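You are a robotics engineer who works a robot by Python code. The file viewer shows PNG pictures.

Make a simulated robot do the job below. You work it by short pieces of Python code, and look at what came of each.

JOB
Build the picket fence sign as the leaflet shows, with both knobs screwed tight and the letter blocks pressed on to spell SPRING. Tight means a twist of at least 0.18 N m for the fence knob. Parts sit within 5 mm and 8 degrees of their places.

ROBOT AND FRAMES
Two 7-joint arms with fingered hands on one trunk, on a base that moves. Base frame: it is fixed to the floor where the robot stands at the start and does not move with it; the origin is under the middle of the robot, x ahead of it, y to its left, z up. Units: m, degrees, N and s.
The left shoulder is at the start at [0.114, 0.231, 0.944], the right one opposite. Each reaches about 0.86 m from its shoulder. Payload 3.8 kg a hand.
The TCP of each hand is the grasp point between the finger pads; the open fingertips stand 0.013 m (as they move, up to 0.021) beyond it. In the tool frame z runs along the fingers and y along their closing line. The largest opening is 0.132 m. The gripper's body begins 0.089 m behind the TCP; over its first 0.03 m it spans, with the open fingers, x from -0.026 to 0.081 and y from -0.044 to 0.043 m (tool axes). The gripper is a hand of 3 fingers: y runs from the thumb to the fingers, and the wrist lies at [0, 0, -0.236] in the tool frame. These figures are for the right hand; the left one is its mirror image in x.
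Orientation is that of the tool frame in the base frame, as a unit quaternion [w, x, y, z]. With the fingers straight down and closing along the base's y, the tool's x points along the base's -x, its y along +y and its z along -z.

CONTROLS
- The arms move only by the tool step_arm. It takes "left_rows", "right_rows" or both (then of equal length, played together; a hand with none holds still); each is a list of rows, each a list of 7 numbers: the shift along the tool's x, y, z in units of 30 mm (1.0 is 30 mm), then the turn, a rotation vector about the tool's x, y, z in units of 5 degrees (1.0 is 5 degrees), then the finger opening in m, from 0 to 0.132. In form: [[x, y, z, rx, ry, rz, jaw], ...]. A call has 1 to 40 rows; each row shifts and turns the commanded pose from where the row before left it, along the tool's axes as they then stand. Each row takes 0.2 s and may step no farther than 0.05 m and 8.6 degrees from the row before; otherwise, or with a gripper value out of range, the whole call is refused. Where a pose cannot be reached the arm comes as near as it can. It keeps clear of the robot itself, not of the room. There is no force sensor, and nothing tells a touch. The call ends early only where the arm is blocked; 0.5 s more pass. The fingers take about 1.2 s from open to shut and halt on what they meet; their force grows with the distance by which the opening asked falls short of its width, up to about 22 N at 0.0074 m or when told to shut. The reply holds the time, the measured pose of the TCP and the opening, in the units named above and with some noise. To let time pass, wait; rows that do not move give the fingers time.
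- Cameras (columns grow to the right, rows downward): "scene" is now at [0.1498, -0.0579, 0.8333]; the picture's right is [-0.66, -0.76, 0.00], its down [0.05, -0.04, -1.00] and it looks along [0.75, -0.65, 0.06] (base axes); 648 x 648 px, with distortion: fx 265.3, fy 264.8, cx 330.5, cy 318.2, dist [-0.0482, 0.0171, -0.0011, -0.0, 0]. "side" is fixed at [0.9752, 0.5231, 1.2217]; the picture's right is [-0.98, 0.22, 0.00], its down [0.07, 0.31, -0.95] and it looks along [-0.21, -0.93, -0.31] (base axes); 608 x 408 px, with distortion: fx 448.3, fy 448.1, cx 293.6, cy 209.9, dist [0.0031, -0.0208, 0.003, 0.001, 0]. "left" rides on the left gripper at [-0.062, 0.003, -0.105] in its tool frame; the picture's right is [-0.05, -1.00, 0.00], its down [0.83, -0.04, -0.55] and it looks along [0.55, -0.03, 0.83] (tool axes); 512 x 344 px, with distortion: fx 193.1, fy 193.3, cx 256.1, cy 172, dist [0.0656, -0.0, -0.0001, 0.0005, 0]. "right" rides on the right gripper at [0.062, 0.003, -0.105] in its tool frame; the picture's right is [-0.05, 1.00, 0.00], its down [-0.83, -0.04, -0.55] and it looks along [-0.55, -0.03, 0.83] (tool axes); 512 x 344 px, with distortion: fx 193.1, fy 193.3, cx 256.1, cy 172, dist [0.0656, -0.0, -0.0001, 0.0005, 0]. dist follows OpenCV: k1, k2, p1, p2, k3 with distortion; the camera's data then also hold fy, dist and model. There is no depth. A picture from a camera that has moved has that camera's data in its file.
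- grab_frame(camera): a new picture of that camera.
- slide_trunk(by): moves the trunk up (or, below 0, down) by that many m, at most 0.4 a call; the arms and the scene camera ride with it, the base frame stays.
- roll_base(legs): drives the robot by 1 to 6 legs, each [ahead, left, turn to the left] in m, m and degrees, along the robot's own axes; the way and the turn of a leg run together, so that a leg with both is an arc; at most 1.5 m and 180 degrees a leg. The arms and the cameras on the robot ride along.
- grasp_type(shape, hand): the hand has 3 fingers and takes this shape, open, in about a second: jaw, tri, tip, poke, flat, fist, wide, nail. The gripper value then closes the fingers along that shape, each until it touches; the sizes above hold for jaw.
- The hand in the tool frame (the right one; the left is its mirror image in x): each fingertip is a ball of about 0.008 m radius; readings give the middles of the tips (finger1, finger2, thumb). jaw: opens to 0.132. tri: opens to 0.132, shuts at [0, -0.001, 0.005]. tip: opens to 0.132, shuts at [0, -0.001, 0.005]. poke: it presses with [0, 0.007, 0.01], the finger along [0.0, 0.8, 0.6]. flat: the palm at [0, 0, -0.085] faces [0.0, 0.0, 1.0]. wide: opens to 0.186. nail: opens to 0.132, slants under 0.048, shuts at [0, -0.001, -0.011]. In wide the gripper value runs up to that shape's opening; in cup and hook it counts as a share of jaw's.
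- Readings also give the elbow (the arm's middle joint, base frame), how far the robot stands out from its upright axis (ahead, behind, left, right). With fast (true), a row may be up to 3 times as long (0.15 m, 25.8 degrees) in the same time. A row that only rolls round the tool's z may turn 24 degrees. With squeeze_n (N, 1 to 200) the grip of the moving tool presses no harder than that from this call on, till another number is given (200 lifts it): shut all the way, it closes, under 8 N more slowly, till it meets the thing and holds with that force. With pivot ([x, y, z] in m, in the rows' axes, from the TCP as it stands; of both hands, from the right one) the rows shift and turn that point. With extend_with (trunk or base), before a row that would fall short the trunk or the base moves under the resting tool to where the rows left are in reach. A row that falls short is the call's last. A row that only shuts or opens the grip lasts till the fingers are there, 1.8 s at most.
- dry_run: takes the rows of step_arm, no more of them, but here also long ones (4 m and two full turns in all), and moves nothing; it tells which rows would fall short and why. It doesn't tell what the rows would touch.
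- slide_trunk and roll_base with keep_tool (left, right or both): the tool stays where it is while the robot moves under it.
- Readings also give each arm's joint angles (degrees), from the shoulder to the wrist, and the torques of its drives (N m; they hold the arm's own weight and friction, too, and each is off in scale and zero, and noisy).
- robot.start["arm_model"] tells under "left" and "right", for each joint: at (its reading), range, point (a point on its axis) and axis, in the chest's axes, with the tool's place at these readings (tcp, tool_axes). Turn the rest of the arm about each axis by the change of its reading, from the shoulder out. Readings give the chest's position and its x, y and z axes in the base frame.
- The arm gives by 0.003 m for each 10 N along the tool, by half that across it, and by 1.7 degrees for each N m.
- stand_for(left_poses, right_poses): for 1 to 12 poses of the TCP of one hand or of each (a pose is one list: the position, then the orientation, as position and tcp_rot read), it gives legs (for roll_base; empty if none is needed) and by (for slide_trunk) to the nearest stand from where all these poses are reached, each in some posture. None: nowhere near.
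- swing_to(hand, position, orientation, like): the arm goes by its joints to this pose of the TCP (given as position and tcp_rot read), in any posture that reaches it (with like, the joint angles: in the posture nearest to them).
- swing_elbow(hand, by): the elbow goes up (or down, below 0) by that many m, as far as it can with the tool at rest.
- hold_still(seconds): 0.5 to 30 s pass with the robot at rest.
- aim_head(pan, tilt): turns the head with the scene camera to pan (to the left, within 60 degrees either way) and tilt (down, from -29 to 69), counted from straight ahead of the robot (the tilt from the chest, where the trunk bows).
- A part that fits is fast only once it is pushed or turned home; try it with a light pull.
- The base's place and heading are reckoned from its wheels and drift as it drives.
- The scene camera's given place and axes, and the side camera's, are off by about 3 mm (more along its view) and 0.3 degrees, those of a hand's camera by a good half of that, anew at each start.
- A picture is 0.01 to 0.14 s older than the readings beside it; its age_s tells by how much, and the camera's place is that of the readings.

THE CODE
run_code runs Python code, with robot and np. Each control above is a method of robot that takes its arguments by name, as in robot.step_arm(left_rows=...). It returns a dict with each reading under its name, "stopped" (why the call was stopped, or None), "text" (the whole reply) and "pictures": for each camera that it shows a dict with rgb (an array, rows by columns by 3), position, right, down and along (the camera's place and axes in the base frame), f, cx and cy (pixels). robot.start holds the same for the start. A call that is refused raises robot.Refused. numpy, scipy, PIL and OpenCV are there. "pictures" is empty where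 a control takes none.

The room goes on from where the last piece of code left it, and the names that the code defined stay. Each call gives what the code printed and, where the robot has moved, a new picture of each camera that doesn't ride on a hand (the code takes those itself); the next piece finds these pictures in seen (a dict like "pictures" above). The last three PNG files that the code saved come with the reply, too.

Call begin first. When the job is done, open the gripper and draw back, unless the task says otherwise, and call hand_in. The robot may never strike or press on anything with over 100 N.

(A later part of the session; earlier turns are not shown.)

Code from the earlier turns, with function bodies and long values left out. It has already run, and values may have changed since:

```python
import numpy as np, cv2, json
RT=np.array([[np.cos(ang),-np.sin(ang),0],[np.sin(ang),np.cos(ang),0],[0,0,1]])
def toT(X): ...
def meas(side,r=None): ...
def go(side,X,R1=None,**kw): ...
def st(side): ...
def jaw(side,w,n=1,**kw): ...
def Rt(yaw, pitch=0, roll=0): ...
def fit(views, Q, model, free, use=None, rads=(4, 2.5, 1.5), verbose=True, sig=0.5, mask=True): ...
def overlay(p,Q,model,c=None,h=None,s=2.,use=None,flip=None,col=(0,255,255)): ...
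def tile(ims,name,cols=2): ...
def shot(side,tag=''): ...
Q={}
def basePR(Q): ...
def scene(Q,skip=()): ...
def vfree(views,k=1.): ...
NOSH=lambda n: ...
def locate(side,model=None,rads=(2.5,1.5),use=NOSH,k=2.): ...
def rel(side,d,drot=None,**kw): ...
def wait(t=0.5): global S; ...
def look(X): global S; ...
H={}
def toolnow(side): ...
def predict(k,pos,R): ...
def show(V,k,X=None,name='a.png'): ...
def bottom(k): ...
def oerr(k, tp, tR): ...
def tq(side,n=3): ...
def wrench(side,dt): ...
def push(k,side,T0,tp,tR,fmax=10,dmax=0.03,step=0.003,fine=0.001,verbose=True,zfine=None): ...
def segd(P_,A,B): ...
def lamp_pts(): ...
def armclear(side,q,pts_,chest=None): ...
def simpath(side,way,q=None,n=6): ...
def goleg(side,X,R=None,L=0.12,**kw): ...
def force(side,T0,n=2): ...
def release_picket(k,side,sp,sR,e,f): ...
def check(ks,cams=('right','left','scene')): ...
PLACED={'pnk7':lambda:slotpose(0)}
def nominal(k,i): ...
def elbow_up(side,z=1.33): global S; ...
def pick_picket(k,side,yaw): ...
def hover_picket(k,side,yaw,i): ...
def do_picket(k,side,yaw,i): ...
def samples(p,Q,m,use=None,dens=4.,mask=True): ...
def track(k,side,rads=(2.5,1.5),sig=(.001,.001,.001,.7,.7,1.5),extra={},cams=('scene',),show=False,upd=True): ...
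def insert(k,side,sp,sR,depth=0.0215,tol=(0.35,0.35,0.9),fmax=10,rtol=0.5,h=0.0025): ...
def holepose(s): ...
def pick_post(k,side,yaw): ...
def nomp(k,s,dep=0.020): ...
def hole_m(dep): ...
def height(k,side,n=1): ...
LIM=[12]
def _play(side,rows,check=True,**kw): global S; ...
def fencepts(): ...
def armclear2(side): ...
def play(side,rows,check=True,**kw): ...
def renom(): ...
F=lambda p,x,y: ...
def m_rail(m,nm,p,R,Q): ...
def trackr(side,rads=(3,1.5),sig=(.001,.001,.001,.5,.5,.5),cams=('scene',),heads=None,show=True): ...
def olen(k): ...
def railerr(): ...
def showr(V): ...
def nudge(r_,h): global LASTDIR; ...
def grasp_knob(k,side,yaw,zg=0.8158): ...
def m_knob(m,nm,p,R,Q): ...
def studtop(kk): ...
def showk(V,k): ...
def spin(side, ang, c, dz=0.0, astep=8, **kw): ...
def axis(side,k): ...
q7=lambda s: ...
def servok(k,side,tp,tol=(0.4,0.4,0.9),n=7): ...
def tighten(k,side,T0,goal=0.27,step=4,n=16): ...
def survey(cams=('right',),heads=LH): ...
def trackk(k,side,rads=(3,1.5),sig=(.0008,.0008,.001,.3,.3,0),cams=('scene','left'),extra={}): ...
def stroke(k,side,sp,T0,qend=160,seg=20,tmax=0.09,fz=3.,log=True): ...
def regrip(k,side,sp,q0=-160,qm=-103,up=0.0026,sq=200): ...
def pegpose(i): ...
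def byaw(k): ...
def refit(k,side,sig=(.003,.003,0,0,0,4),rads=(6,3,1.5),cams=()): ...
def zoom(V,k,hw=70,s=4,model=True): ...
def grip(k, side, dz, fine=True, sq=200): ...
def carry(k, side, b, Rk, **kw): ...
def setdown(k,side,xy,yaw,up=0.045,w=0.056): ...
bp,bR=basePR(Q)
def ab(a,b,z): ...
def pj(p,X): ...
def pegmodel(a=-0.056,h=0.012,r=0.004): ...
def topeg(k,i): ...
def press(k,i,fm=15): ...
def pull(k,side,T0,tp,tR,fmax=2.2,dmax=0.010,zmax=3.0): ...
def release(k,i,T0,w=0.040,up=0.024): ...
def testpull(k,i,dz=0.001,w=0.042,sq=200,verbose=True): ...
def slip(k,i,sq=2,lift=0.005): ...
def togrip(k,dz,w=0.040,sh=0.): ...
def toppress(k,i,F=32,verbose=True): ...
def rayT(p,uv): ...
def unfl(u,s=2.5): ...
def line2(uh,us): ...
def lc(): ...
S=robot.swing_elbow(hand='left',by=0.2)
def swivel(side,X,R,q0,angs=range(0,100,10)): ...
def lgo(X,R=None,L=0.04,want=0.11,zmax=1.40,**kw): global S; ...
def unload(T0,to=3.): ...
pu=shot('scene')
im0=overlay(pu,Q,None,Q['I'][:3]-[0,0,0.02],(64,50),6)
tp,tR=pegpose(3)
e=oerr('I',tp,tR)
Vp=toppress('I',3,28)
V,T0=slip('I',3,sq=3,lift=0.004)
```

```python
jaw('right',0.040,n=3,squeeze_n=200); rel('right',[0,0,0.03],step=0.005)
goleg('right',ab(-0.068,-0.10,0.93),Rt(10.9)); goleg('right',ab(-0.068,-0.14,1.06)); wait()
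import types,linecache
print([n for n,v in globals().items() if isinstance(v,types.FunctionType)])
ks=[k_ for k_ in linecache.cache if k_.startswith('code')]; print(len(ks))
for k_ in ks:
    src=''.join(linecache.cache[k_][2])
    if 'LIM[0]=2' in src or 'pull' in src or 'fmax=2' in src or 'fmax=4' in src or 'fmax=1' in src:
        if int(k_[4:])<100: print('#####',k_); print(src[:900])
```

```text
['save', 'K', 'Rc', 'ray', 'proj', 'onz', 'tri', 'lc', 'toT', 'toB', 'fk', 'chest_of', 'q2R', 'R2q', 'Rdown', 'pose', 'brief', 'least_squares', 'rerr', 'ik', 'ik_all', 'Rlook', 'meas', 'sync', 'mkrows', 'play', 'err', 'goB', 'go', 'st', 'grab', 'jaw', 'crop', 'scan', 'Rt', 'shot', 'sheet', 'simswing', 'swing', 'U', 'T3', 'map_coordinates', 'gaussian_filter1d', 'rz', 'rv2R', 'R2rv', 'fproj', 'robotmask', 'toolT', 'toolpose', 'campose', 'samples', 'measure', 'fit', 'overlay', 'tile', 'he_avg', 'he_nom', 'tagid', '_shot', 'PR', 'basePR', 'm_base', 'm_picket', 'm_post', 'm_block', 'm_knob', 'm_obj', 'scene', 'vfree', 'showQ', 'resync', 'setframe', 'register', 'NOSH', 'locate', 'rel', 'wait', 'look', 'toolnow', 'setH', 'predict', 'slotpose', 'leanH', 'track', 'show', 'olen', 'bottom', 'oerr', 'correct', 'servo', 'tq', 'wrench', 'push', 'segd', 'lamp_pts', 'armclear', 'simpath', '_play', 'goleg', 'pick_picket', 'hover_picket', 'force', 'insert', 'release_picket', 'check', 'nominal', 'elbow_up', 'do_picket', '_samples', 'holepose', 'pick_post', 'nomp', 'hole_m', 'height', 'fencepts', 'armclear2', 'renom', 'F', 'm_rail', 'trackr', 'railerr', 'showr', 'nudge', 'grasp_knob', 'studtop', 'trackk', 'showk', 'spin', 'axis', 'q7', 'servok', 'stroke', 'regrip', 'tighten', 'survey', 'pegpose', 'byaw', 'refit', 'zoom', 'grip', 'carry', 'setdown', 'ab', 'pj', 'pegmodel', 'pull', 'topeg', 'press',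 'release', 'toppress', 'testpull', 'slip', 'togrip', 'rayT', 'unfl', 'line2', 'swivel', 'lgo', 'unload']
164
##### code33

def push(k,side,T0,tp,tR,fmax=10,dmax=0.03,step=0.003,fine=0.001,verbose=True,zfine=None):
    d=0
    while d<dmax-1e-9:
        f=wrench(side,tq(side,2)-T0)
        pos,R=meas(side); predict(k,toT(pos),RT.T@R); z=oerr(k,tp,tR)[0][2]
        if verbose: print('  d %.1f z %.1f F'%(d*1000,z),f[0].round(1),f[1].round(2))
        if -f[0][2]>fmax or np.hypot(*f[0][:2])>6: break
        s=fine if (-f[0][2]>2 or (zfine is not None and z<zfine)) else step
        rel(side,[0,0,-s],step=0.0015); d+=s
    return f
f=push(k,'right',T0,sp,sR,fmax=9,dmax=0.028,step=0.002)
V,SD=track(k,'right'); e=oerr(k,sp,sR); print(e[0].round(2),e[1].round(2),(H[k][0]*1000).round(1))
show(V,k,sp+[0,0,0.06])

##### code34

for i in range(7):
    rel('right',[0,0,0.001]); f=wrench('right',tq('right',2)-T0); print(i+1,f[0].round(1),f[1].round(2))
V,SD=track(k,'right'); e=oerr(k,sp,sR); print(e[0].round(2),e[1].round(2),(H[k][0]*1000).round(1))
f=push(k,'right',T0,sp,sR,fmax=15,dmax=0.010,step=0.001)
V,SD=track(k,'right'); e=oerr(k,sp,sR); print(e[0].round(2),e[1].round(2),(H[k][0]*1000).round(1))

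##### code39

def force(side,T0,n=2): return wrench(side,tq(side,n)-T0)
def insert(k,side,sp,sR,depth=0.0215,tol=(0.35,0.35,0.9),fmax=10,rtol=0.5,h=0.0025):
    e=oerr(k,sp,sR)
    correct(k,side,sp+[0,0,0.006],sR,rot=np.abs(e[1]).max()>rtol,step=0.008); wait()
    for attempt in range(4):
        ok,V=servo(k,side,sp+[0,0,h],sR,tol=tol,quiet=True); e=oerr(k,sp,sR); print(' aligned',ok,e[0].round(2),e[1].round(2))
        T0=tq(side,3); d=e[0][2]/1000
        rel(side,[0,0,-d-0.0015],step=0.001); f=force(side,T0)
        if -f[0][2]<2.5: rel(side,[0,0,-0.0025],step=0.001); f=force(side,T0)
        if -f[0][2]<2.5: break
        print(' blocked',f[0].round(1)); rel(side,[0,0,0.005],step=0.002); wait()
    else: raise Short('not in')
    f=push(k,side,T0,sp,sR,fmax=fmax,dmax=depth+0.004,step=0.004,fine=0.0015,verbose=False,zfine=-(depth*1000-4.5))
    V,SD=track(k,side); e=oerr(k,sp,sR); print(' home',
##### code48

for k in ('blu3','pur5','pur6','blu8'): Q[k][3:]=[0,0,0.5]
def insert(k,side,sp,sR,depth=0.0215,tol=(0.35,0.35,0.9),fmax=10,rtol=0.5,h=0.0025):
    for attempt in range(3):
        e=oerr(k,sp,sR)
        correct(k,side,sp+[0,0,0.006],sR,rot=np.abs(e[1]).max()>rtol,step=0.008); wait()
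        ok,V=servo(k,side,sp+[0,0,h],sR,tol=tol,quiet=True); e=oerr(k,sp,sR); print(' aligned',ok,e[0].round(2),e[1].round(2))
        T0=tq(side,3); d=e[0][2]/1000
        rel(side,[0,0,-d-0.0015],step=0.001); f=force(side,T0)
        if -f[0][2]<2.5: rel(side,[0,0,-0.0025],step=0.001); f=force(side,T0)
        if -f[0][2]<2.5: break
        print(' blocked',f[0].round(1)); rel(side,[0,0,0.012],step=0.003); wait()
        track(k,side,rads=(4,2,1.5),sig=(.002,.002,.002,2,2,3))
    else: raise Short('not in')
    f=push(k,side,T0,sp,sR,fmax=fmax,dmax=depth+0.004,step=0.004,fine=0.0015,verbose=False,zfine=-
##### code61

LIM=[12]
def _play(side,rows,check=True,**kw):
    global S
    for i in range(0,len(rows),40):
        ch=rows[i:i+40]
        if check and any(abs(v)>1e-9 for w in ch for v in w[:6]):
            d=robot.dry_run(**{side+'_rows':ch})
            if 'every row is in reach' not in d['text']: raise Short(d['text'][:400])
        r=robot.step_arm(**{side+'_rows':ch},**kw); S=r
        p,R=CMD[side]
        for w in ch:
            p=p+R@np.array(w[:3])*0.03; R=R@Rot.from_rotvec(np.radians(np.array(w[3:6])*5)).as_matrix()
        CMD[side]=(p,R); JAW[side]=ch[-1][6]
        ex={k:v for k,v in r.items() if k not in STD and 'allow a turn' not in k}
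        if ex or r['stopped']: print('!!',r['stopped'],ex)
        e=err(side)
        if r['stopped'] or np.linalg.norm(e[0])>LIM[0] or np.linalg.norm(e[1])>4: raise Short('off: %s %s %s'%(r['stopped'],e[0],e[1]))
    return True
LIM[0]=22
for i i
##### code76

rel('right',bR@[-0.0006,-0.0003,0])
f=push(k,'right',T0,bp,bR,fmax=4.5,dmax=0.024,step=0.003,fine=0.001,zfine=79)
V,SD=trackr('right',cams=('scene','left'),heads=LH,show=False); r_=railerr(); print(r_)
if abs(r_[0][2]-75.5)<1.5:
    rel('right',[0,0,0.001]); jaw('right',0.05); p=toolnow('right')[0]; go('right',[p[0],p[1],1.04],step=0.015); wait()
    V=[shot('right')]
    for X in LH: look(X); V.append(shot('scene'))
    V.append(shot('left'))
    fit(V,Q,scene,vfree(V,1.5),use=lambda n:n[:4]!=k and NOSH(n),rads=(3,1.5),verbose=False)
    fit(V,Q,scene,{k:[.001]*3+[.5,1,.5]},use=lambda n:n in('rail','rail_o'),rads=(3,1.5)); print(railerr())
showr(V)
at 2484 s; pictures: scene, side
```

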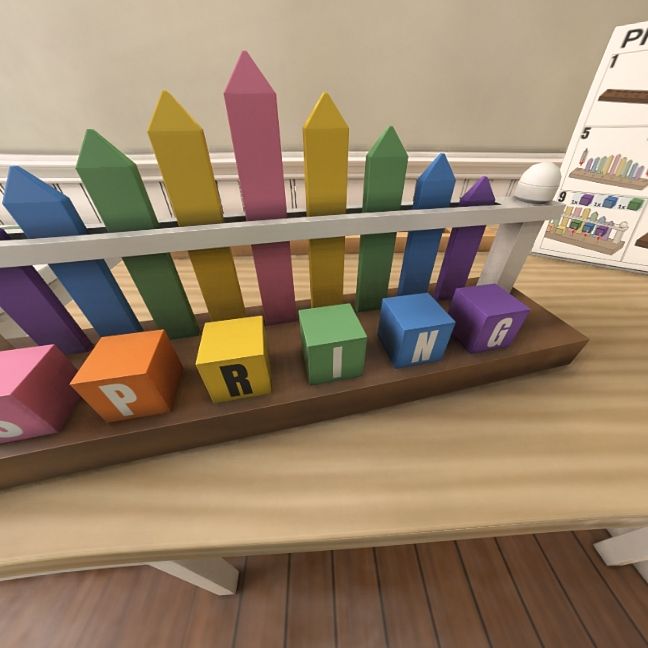

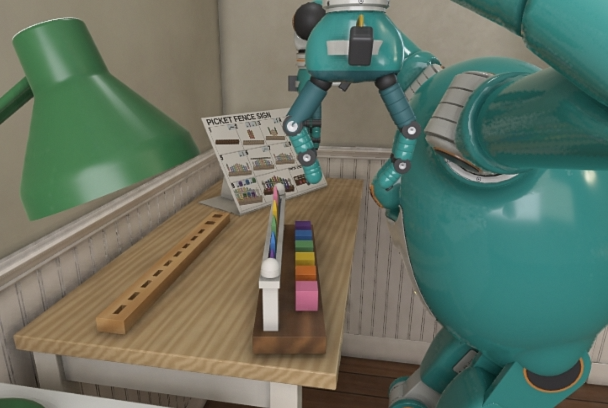

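```python
print({k_:Q[k_].round(4).tolist() for k_ in ('pnk7',)}, PLACED['pnk7']()[0])
def overp(k,zg,w=0.03):
    c=Q[k][:3].copy(); look([c[0],c[1],0.93])
    p=toolnow('right')[0]
    if p[2]<1.03: go('right',[p[0],p[1],1.035],step=0.015)
    goleg('right',[c[0],c[1],1.035],Rt(100.9),jaw=w,astep=8); wait()
    for j in range(3):
        pos,R,pp=locate('right'); d=c-pos
        if np.hypot(*d[:2])<0.001: break
        rel('right',[d[0],d[1],0]); wait()
    T0=tq('right',2); rel('right',[0,0,zg-pos[2]],step=0.01); wait()
    for j in range(3):
        pos,R,pp=locate('right'); d=c-pos
        if np.hypot(*d[:2])<0.0007: break
        rel('right',[d[0]*.8,d[1]*.8,0]); wait()
    print(' at',k,((pos-c)@bR*1000).round(1),force('right',T0)[0].round(1))
def pheight(k,wide=False):
    V=[shot('scene'),shot('right')]
    fit(V,Q,scene,vfree(V,2),use=lambda n:n[:len(k)]!=k and NOSH(n),rads=(3,1.5),verbose=False)
    fit(V,Q,scene,{k:[.0005,.0005,.004,1,1,1]},use=lambda n:n==k,rads=(8,5,3,1.5) if wide else (3,1.5),verbose=False); return V,oerr(k,*PLACED[k]())
def pslip(k,sq=2.5,lift=0.004):
    V0,e=pheight(k); print(' before',e[0].round(2),e[1].round(1)); T0=tq('right',3)
    jaw('right',0.0,squeeze_n=sq); jaw('right',0.0,n=3); print(' w',S['right_gripper_width'])
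    for j in range(int(round(lift/0.001))):
        rel('right',[0,0,0.001]); print('  ',force('right',T0)[0].round(1),round(toT(meas('right')[0])[2],4))
    V,e=pheight(k,True); print(' after',e[0].round(2),e[1].round(1)); return V0,V,T0,e
k='pnk7'
overp(k,0.965); st('right')
V0,V,T0,e=pslip(k)
tile([overlay(V0[0],Q,None,Q[k][:3]-[0,0,0.02],(60,70),5),overlay(V[0],Q,scene,Q[k][:3]-[0,0,0.02],(60,70),5)],'a.png',2)
```

```text
{'pnk7': [0.1453, -0.2574, 0.9992, 0.0, 0.0, 10.915]} [ 0.1453 -0.2574  0.833 ]
 at pnk7 [ -0.4   0.2 -35.8] [-2.1 -0.7 -0. ]
right T [ 0.1445 -0.2572  0.963 ] err mm [-0.3 -0.3 -2.2] deg [ 0.  -0.  -0.1] w 0.0302 q [127.5, 39.1, -87.9, 110.7, 108.0, -76.1, -94.4] elb [ 0.15 -0.55  1.26]
 before [ -1.43   0.07 -20.46] [0.  0.4 1.3]
 w 0.0044
   [ 0.1 -0.1  0.8] 0.9635
   [-0.4 -0.3  0.5] 0.9642
   [ 0.9  1.6 -0.8] 0.9666
   [ 0.3 -0.6  0.9] 0.9674
 after [ -0.78  -0.1  -10.42] [0.2 0.3 0.6]
at 2501 s; pictures: scene, side, a.png
```

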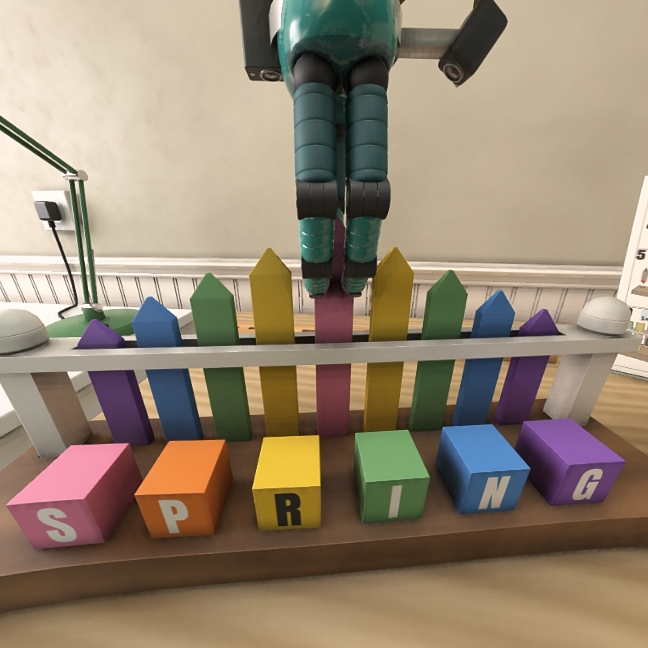

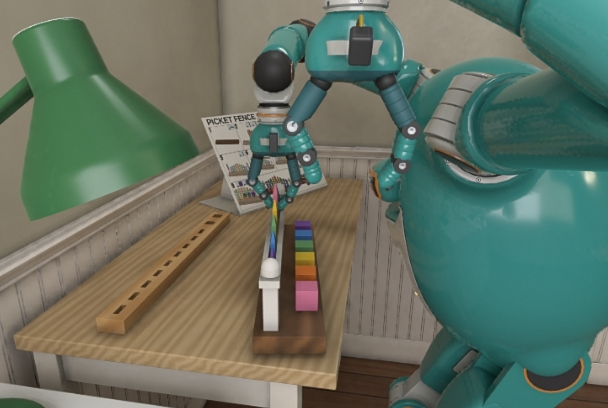

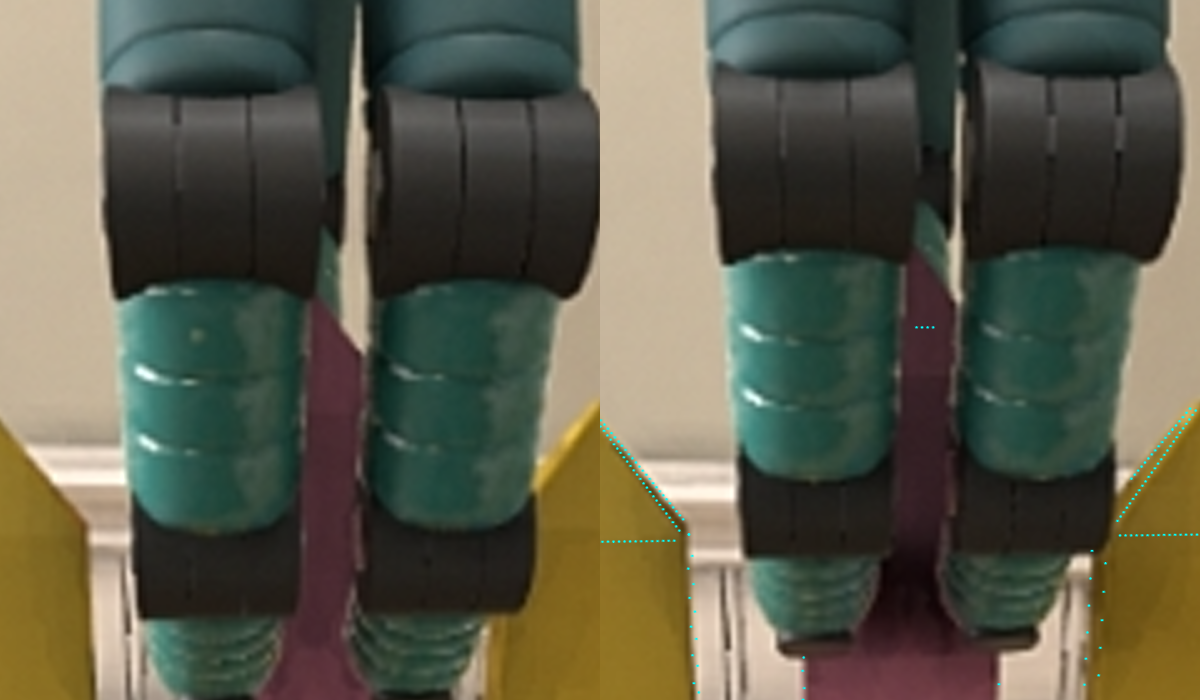

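```python
k='pnk7'; Q[k]=np.array([0.1453,-0.2574,0.9992,0,0,10.915])
for j in range(8):
    rel('right',[0,0,-0.001]); f=force('right',T0)
    if -f[0][2]>1.5: break
print(j,f[0].round(1))
jaw('right',0.07,n=3,squeeze_n=200); rel('right',[0,0,0.06],step=0.012); wait()
V,e=pheight(k); print(' back',e[0].round(2),e[1].round(1)); Q[k]=np.array([0.1453,-0.2574,0.9992,0,0,10.915])
c=Q[k][:3].copy()
pos,R,pp=locate('right'); rel('right',c+bR@[0,-0.004,0]-pos+[0,0,-0.094+0.012],step=0.012); wait()
pos,R,pp=locate('right'); print(((pos-c)@bR*1000).round(1)); st('right')
tile([overlay(shot('scene'),Q,None,c-[0,0,0.04],(110,110),3),overlay(shot('side'),Q,None,c-[0,0,0.02],(55,55),6)],'a.png',2)
```

```text
5 [ 0.2  0.5 -2.6]
 back [  1.26  -0.09 -21.31] [ 0.1 -0.3 -0.6]
[ -0.4  -5.3 -81.6]
right T [ 0.1453 -0.2626  0.917 ] err mm [ 0.2 -1.4 -1.1] deg [ 0.  -0.  -0.1] w 0.0695 q [125.4, 38.1, -92.6, 112.4, 103.4, -71.2, -92.9] elb [ 0.16 -0.55  1.24]
at 2515 s; pictures: scene, side, a.png
```

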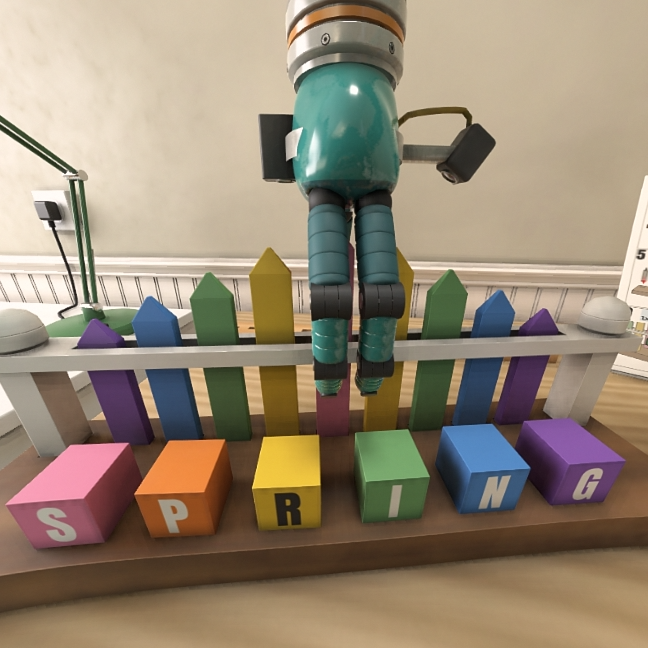

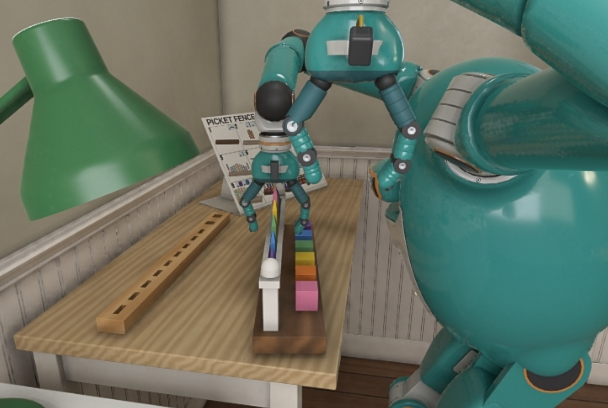

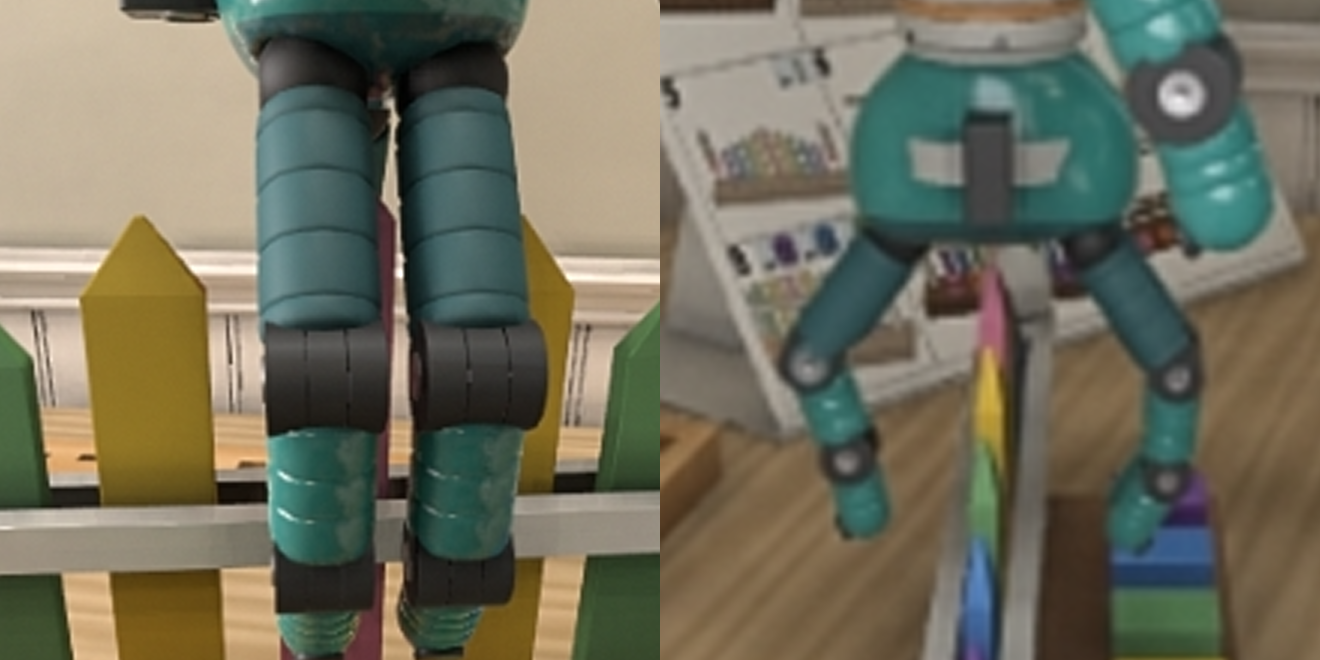

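```python
rel('right',bR@[0,0.002,0]); wait()
def palmpress(F,zmin):
    T0=tq('right',3); d=0; LIM[0]=26
    try:
        while d<0.016+F/3000:
            f=force('right',T0); z=toT(meas('right')[0])[2]
            if -f[0][2]>2: print('  d %.0f z %.4f'%(d*1000,z),f[0].round(1),f[1].round(2))
            if -f[0][2]>F or np.hypot(*f[0][:2])>7 or z<zmin: break
            rel('right',[0,0,-0.002],step=0.002); d+=0.002
        wait(); print(' palm',force('right',T0)[0].round(1)); p=shot('side')
        rel('right',[0,0,d+0.004],step=0.005)
    finally: LIM[0]=12
    return p
pside=palmpress(38,0.897)
rel('right',[0,0,1.035-toolnow('right')[0][2]],step=0.015)
overp(k,0.965)
def shoulder(V0,V,c):
    tile([overlay(V0[0],Q,None,c,(50,60),6),overlay(V[0],Q,None,c,(50,60),6)],'a.png',2)
V0,V,T0,e=pslip(k); Q[k]=np.array([0.1453,-0.2574,0.9992,0,0,10.915])
shoulder(V0,V,c-[0,0,0.02])
```

```text
d 10 z 0.9066 [-0.4 -0.6 -2.3] [ 0.14 -0.1   0.01]
  d 12 z 0.9074 [-0.3 -0.6 -6.1] [ 0.15 -0.07  0.01]
  d 14 z 0.9071 [-0.4 -1.  -8.6] [ 0.27 -0.11 -0.  ]
  d 16 z 0.9063 [ -0.   -0.4 -15.1] [ 0.12 -0.01  0.  ]
  d 18 z 0.9060 [ -0.1  -1.2 -20.2] [ 0.29 -0.02 -0.  ]
  d 20 z 0.9044 [ -0.2  -1.4 -26. ] [ 0.4  -0.07  0.  ]
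  d 22 z 0.9041 [ -0.1  -1.1 -29.1] [ 0.41 -0.07  0.  ]
  d 24 z 0.9040 [  0.3  -0.6 -34.6] [0.21 0.06 0.  ]
  d 26 z 0.9038 [  0.4  -1.2 -43.2] [0.47 0.05 0.01]
 palm [  0.6  -0.1 -43.2]
 at pnk7 [ -0.2   0.1 -34.4] [-2.5 -1.3  0.3]
 before [  0.18  -0.02 -20.57] [ 0.   0.  -0.2]
 w 0.0051
   [ 0.1 -0.4  0.3] 0.9665
   [-0.   0.   0.2] 0.9664
   [ 0.2 -0.5  0.5] 0.9687
   [ 0.2 -0.7  0.5] 0.9686
 after [  0.28  -0.19 -16.06] [ 0.   0.  -0.2]
at 2552 s; pictures: scene, side, a.png
```

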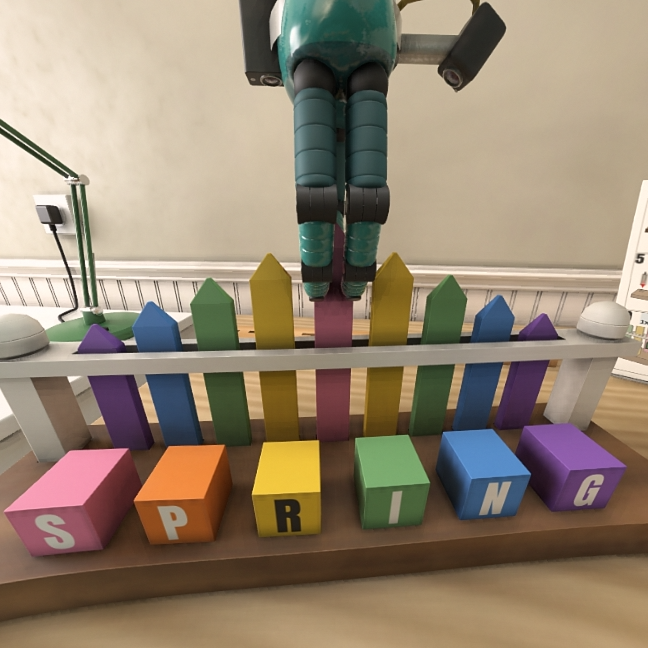

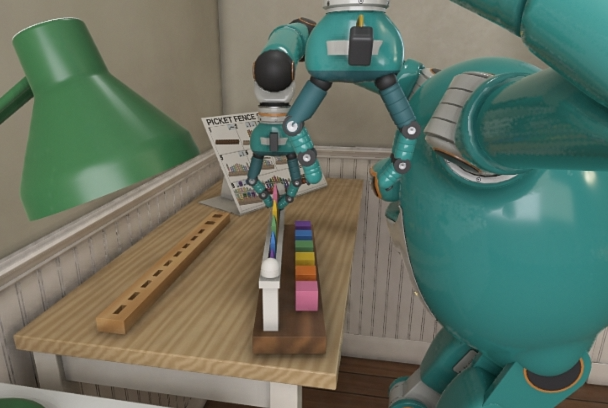

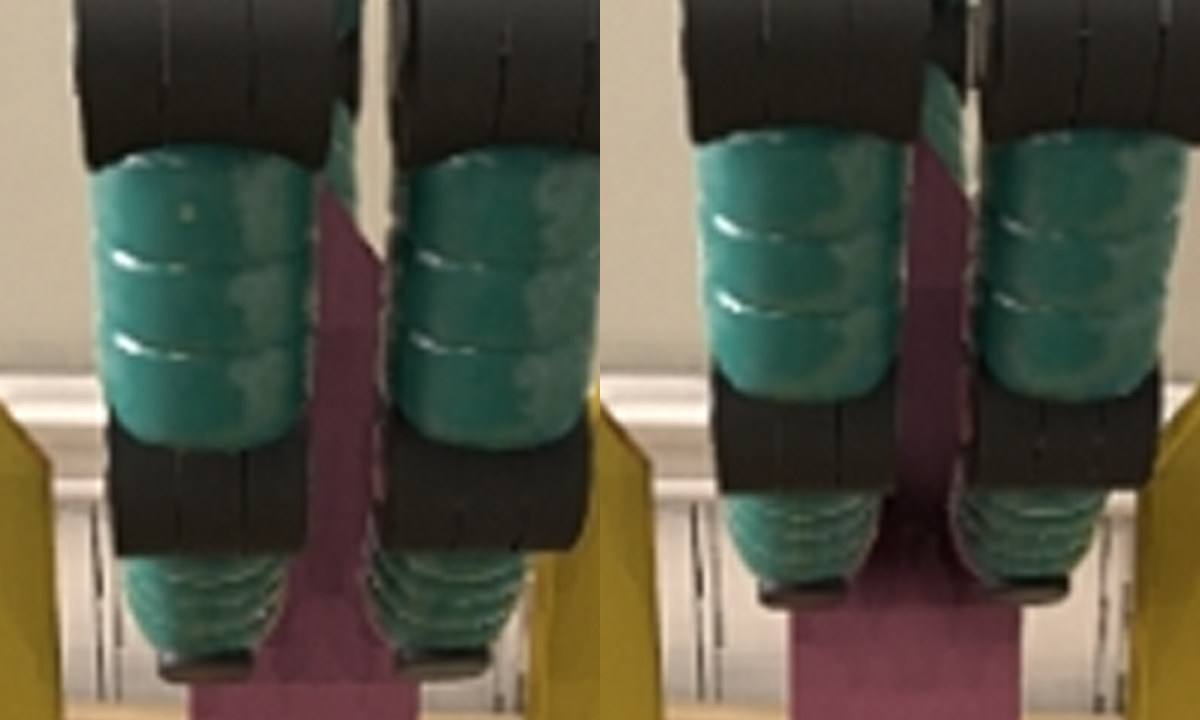

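```python
for j in range(9):
    rel('right',[0,0,-0.001]); f=force('right',T0)
    if -f[0][2]>1.5: break
print(j,f[0].round(1))
jaw('right',0.05,n=3,squeeze_n=200); rel('right',[0,0,1.04-toolnow('right')[0][2]],step=0.012); wait()
V,e=pheight(k); print(' back',e[0].round(2),e[1].round(1)); Q[k]=np.array([0.1453,-0.2574,0.9992,0,0,10.915])
def overrail(b):
    c=ab(0,b,0.914); look(c)
    goleg('right',[c[0],c[1],1.04],Rt(100.9),jaw=0.05); goleg('right',[c[0],c[1],0.975],step=0.015); wait()
    pos,R,pp=locate('right'); d=c-pos; assert np.hypot(*d[:2])<0.006
    T0=tq('right',2); rel('right',d+[0,0,0.0055],step=0.008); wait()
    for j in range(2):
        pos,R,pp=locate('right'); d=c+[0,0,0.0055]-pos
        if np.abs(d).max()<0.0008: break
        rel('right',d*.8); wait()
    print(' at rail',((pos-c)@bR*1000).round(1),force('right',T0)[0].round(1)); return c
def rslip(sq=3,lift=0.003):
    p0=shot('scene'); T0=tq('right',3)
    jaw('right',0.0,squeeze_n=sq); jaw('right',0.0,n=3); print(' w',S['right_gripper_width'])
    for j in range(int(round(lift/0.001))):
        rel('right',[0,0,0.001]); print('  ',force('right',T0)[0].round(1),round(toT(meas('right')[0])[2],4))
    p1=shot('scene')
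    fit([p0,p1],Q,scene,vfree([p0,p1],2),use=lambda n:NOSH(n) and n[:4] not in('rail','post','knob'),rads=(3,1.5),verbose=False)
    return p0,p1,T0
c=overrail(-0.185)
p0,p1,T0=rslip()
tile([overlay(p0,Q,scene,Q['knobB'][:3]-[0,0,0.03],(50,60),6),overlay(p1,Q,scene,Q['knobB'][:3]-[0,0,0.03],(50,60),6)],'a.png',2)
```

```text
4 [-0.1  0.1 -1.9]
 back [  0.31  -0.01 -21.31] [ 0.1  0.  -0.9]
 at rail [-0.1  0.1  5.8] [-3.1 -1.9  0.6]
 w 0.0256
   [-0.  -0.2  0.2] 0.9188
   [ 0.4 -0.4  0.7] 0.9219
   [ 0.3 -0.6  0.8] 0.9218
at 2577 s; pictures: scene, side, a.png
```

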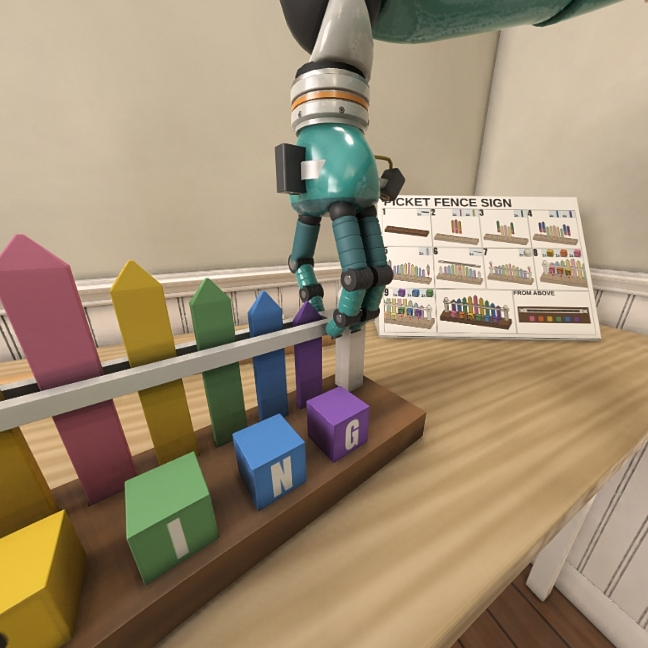

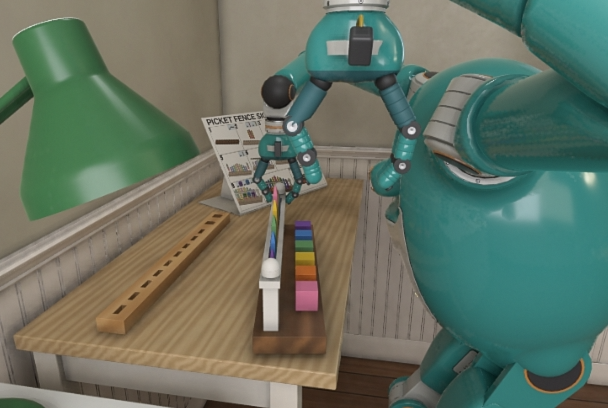

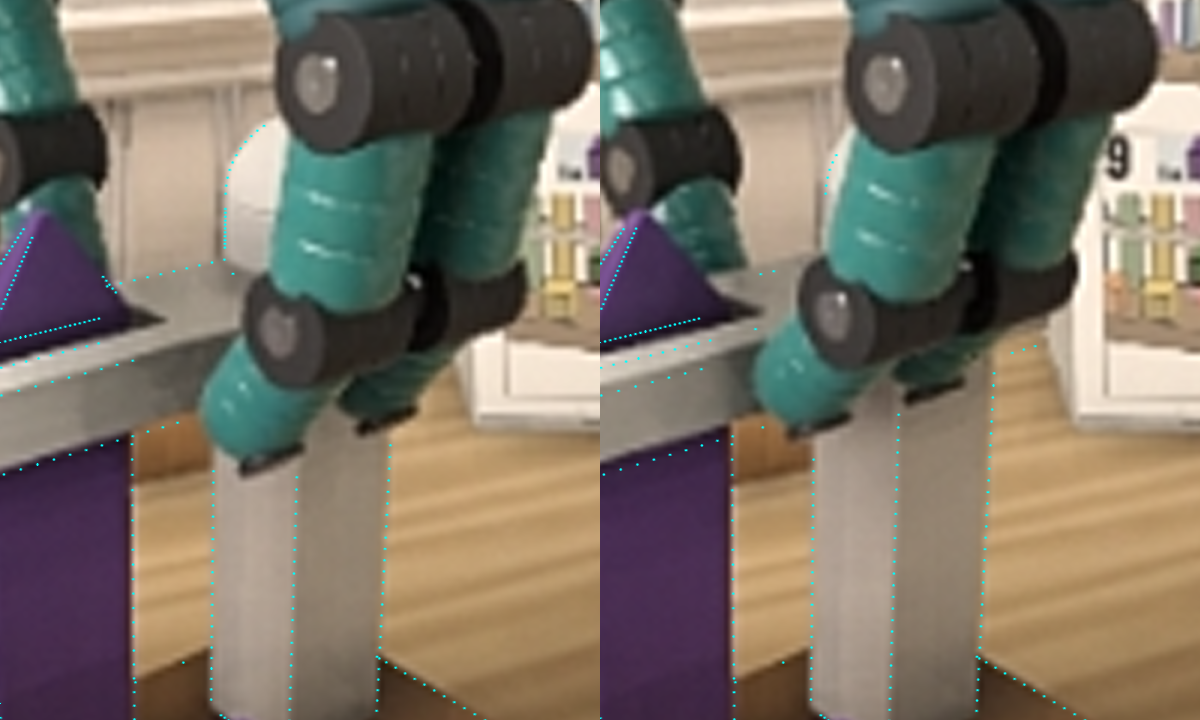

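```python
for j in range(7):
    rel('right',[0,0,-0.001]); f=force('right',T0)
    if -f[0][2]>2.0: break
print(j,f[0].round(1))
jaw('right',0.06,n=3,squeeze_n=200); rel('right',[0,0,1.05-toolnow('right')[0][2]],step=0.012); wait()
goleg('right',ab(0.0,-0.16,1.08),jaw=0.12); wait(); Va=[shot('right')]
goleg('right',ab(0.08,-0.05,1.10),Rt(100.9)); wait(); Va.append(shot('right'))
goleg('right',[0.17,-0.60,1.08],Rt(60),astep=8); wait(); Va.append(shot('right'))
for X in (ab(-0.03,0.15,0.89),ab(-0.03,0,0.89),ab(-0.03,-0.15,0.89)): look(X); Va.append(shot('scene'))
Va.append(shot('left'))
fit(Va,Q,scene,vfree(Va,2),use=NOSH,rads=(3,1.5),verbose=False)
for k in ['pur5','blu3','grn2','yel1','pnk7','yel4','grn9','blu8','pur6','postA','postB','S','P','R','I','N','G']:
    fit(Va,Q,scene,{k:[.002]*3+[2,2,2]},use=lambda n:n==k,rads=(3,1.5),verbose=False); e=oerr(k,*PLACED[k]()); print(k,e[0].round(1),e[1].round(1))
fit(Va,Q,scene,{'rail':[.001]*3+[.5,1,.5]},use=lambda n:n in('rail','rail_o'),rads=(3,1.5),verbose=False); print('rail',railerr())
for k in ('knobA','knobB'):
    q0=Q[k].copy(); fit(Va,Q,scene,{k:[.001,.001,.002,0,0,0]},use=lambda n:n[:5]==k,rads=(3,1.5),verbose=False); print(k,Q[k][:3].round(4),((Q[k]-q0)[:3]*1000).round(1),'gap to rail',round((bottom(k)[2]-Q['rail'][2])*1000,1))
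tile([overlay(Va[4],Q,scene,None,None,2)],'a.png',1); tile([overlay(Va[1],Q,scene,None,None,2),overlay(Va[2],Q,scene,None,None,2)],'b.png',1)
```

```text
2 [ 0.5 -0.3 -2.6]
pur5 [ -0.4   0.  -21.5] [-0.   0.2 -1.1]
blu3 [ -0.1   0.4 -21.4] [ 0.1 -0.  -1.6]
grn2 [  0.3  -0.  -21.6] [ 0.1 -0.2 -0.1]
yel1 [ -0.2   0.5 -21.7] [ 0.1 -0.   0.6]
pnk7 [  0.3  -0.1 -21.2] [ 0.  -0.1  1.5]
yel4 [  0.1   0.1 -21.7] [ 0.1 -0.   1.2]
grn9 [  0.4  -0.4 -21.5] [-0.1 -0.3  0.3]
blu8 [  0.4  -0.2 -21.4] [-0.1 -0.2  1. ]
pur6 [  1.   -0.6 -21.2] [-0.5 -0.6  0.4]
postA [ -0.3   0.2 -20. ] [-0.3  0.5 -1.7]
postB [ -0.2   0.2 -20. ] [-0.1  0.1  1. ]
S [-0.  -0.1  0.7] [-0.2 -0.2 -0.4]
P [0.1 0.1 0.7] [ 0.1 -0.2 -0.9]
R [-0.1  0.   0.8] [-0.1 -0.2 -0.8]
I [-0.2  0.   0.8] [-0.2  0.1 -0.5]
N [-0.   0.1  0.8] [-0.1  0.2 -1. ]
G [0.  0.1 0.9] [-0.2  0.1 -0.6]
rail (array([ 0.4, -0.8, 74.9]), array([-0.05, -0.55, -0.18]), [array([  0.4,  -1.5, -24.8]), array([ -0.3,  -1.3, -24.4])])
knobA [ 0.1053 -0.0477  0.9337] [0.2 0.2 0.4] gap to rail 0.1
knobB [ 0.1857 -0.4662  0.9339] [-0.   0.   0.1] gap to rail 0.2
at 2598 s; pictures: scene, side, a.png, b.png
```

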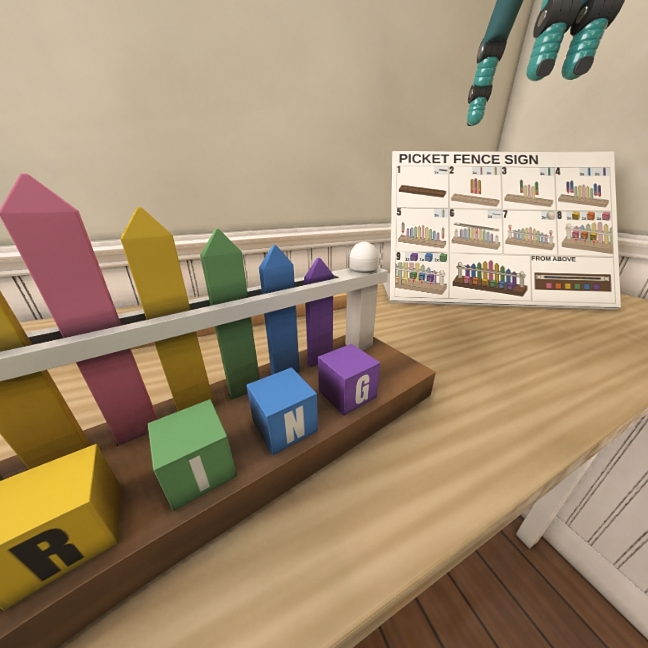

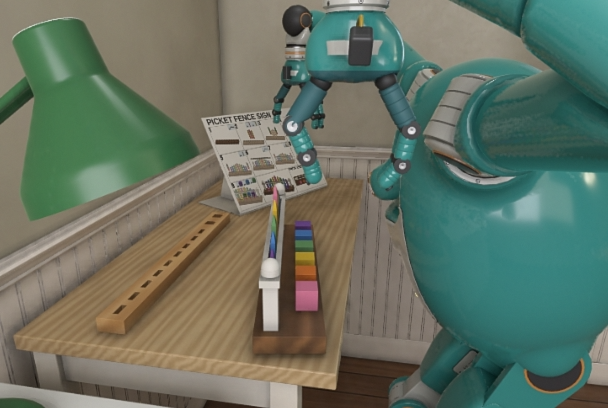

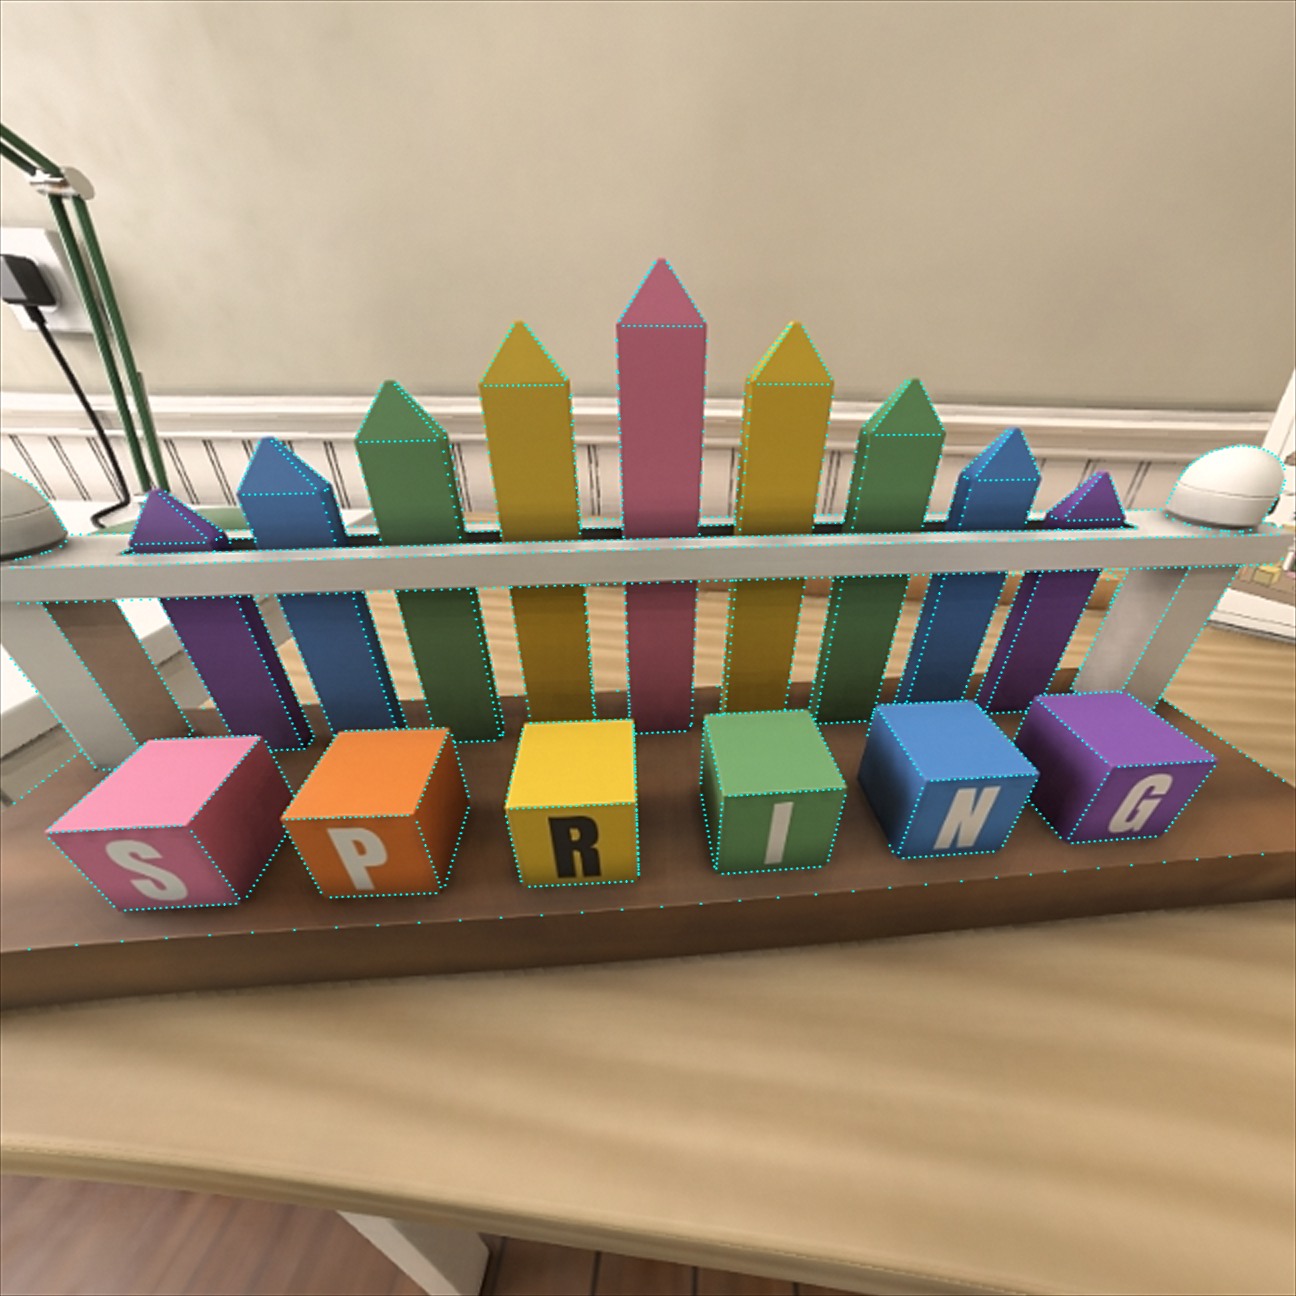

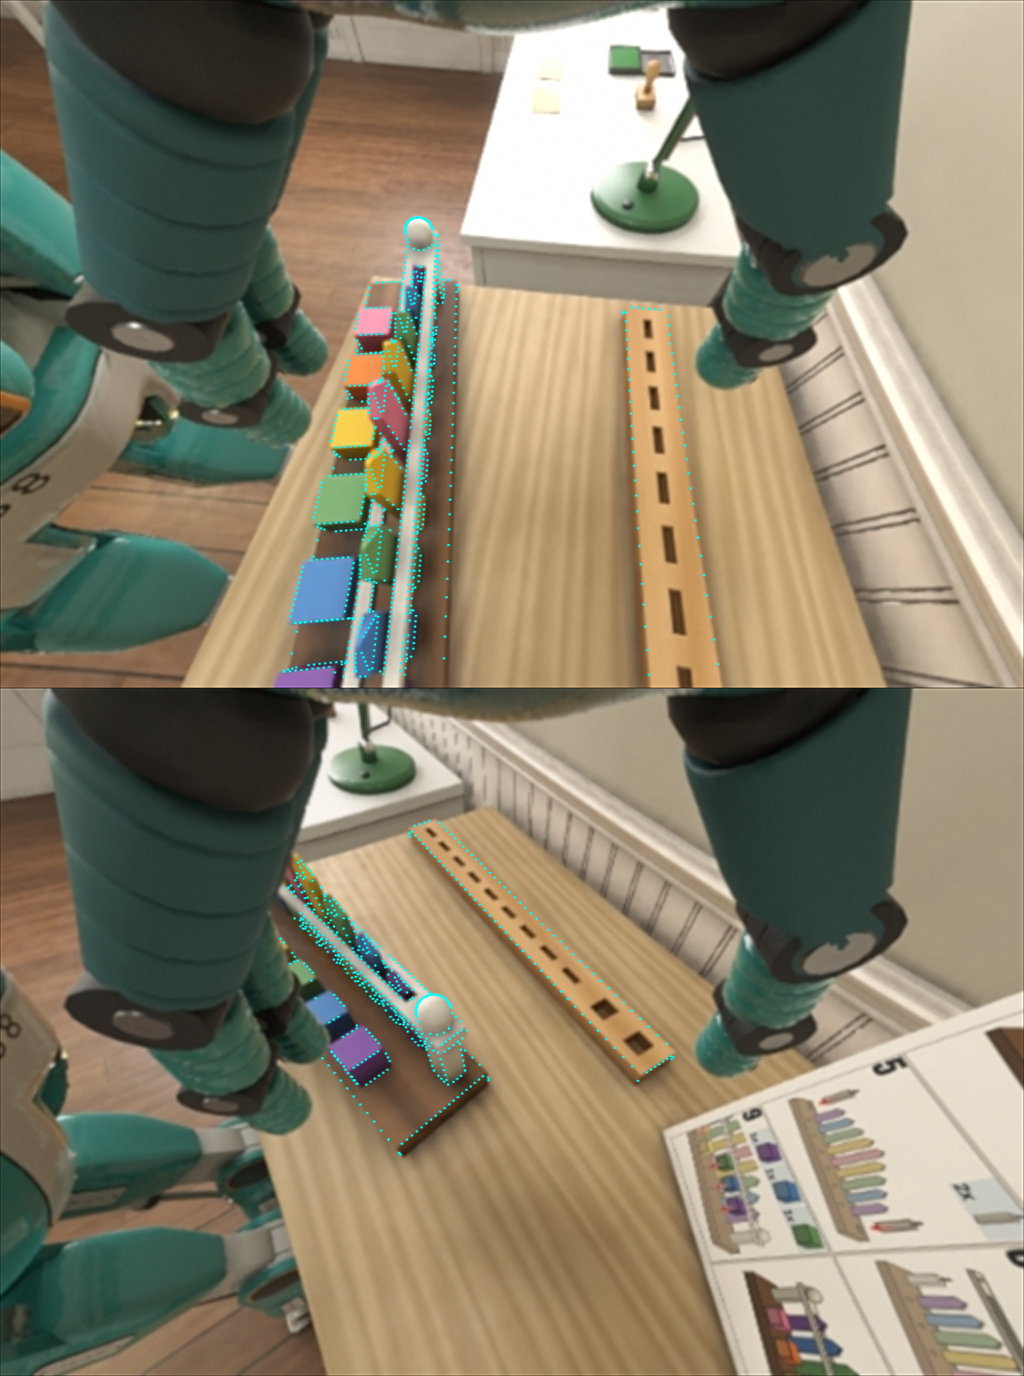

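```python
goleg('right',[0.13,-0.63,1.12],jaw=0.13)
jaw('left',0.12,n=4)
look(ab(-0.03,0,0.89)); wait(3.0)
st('right'); st('left'); print(lc())
```

```text
right T [ 0.1315 -0.6322  1.1176] err mm [ 1.5 -2.2 -2.4] deg [-0.17 -0.15  0.18] w 0.1292 q [134.8, 105.6, -82.8, 119.1, 120.3, -106.6, -103.4] elb [-0.08 -0.82  1.25]
left T [-0.0144  0.091   1.1152] err mm [0.6 1.  0.2] deg [-0.02  0.41 -0.41] w 0.12 q [134.0, 128.3, -70.1, 135.2, -48.1, 115.2, 48.3] elb [-0.22  0.26  1.21]
0.0900631831382973
at 2605 s; pictures: scene, side
```

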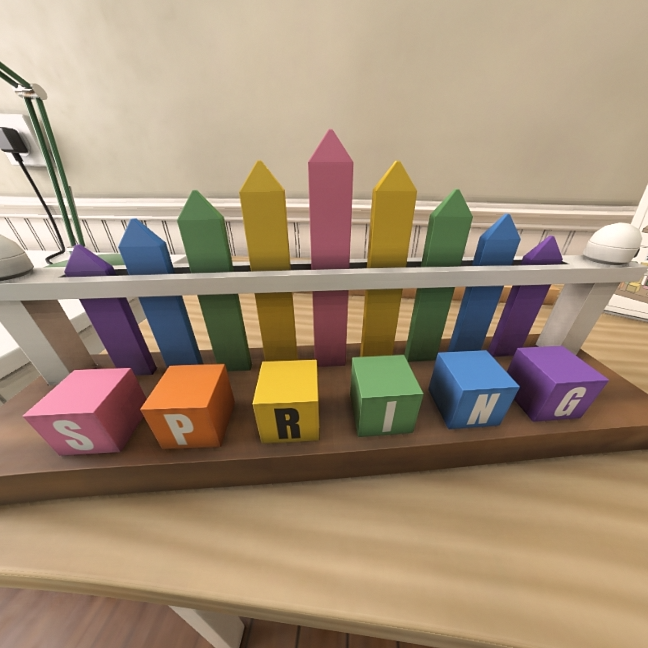

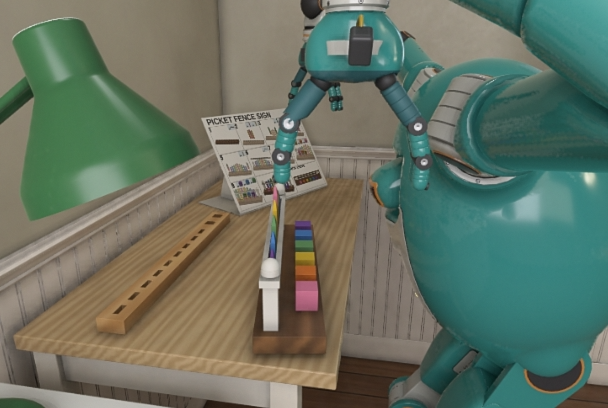

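Request:
hand_in()

```text
Handed in.
```

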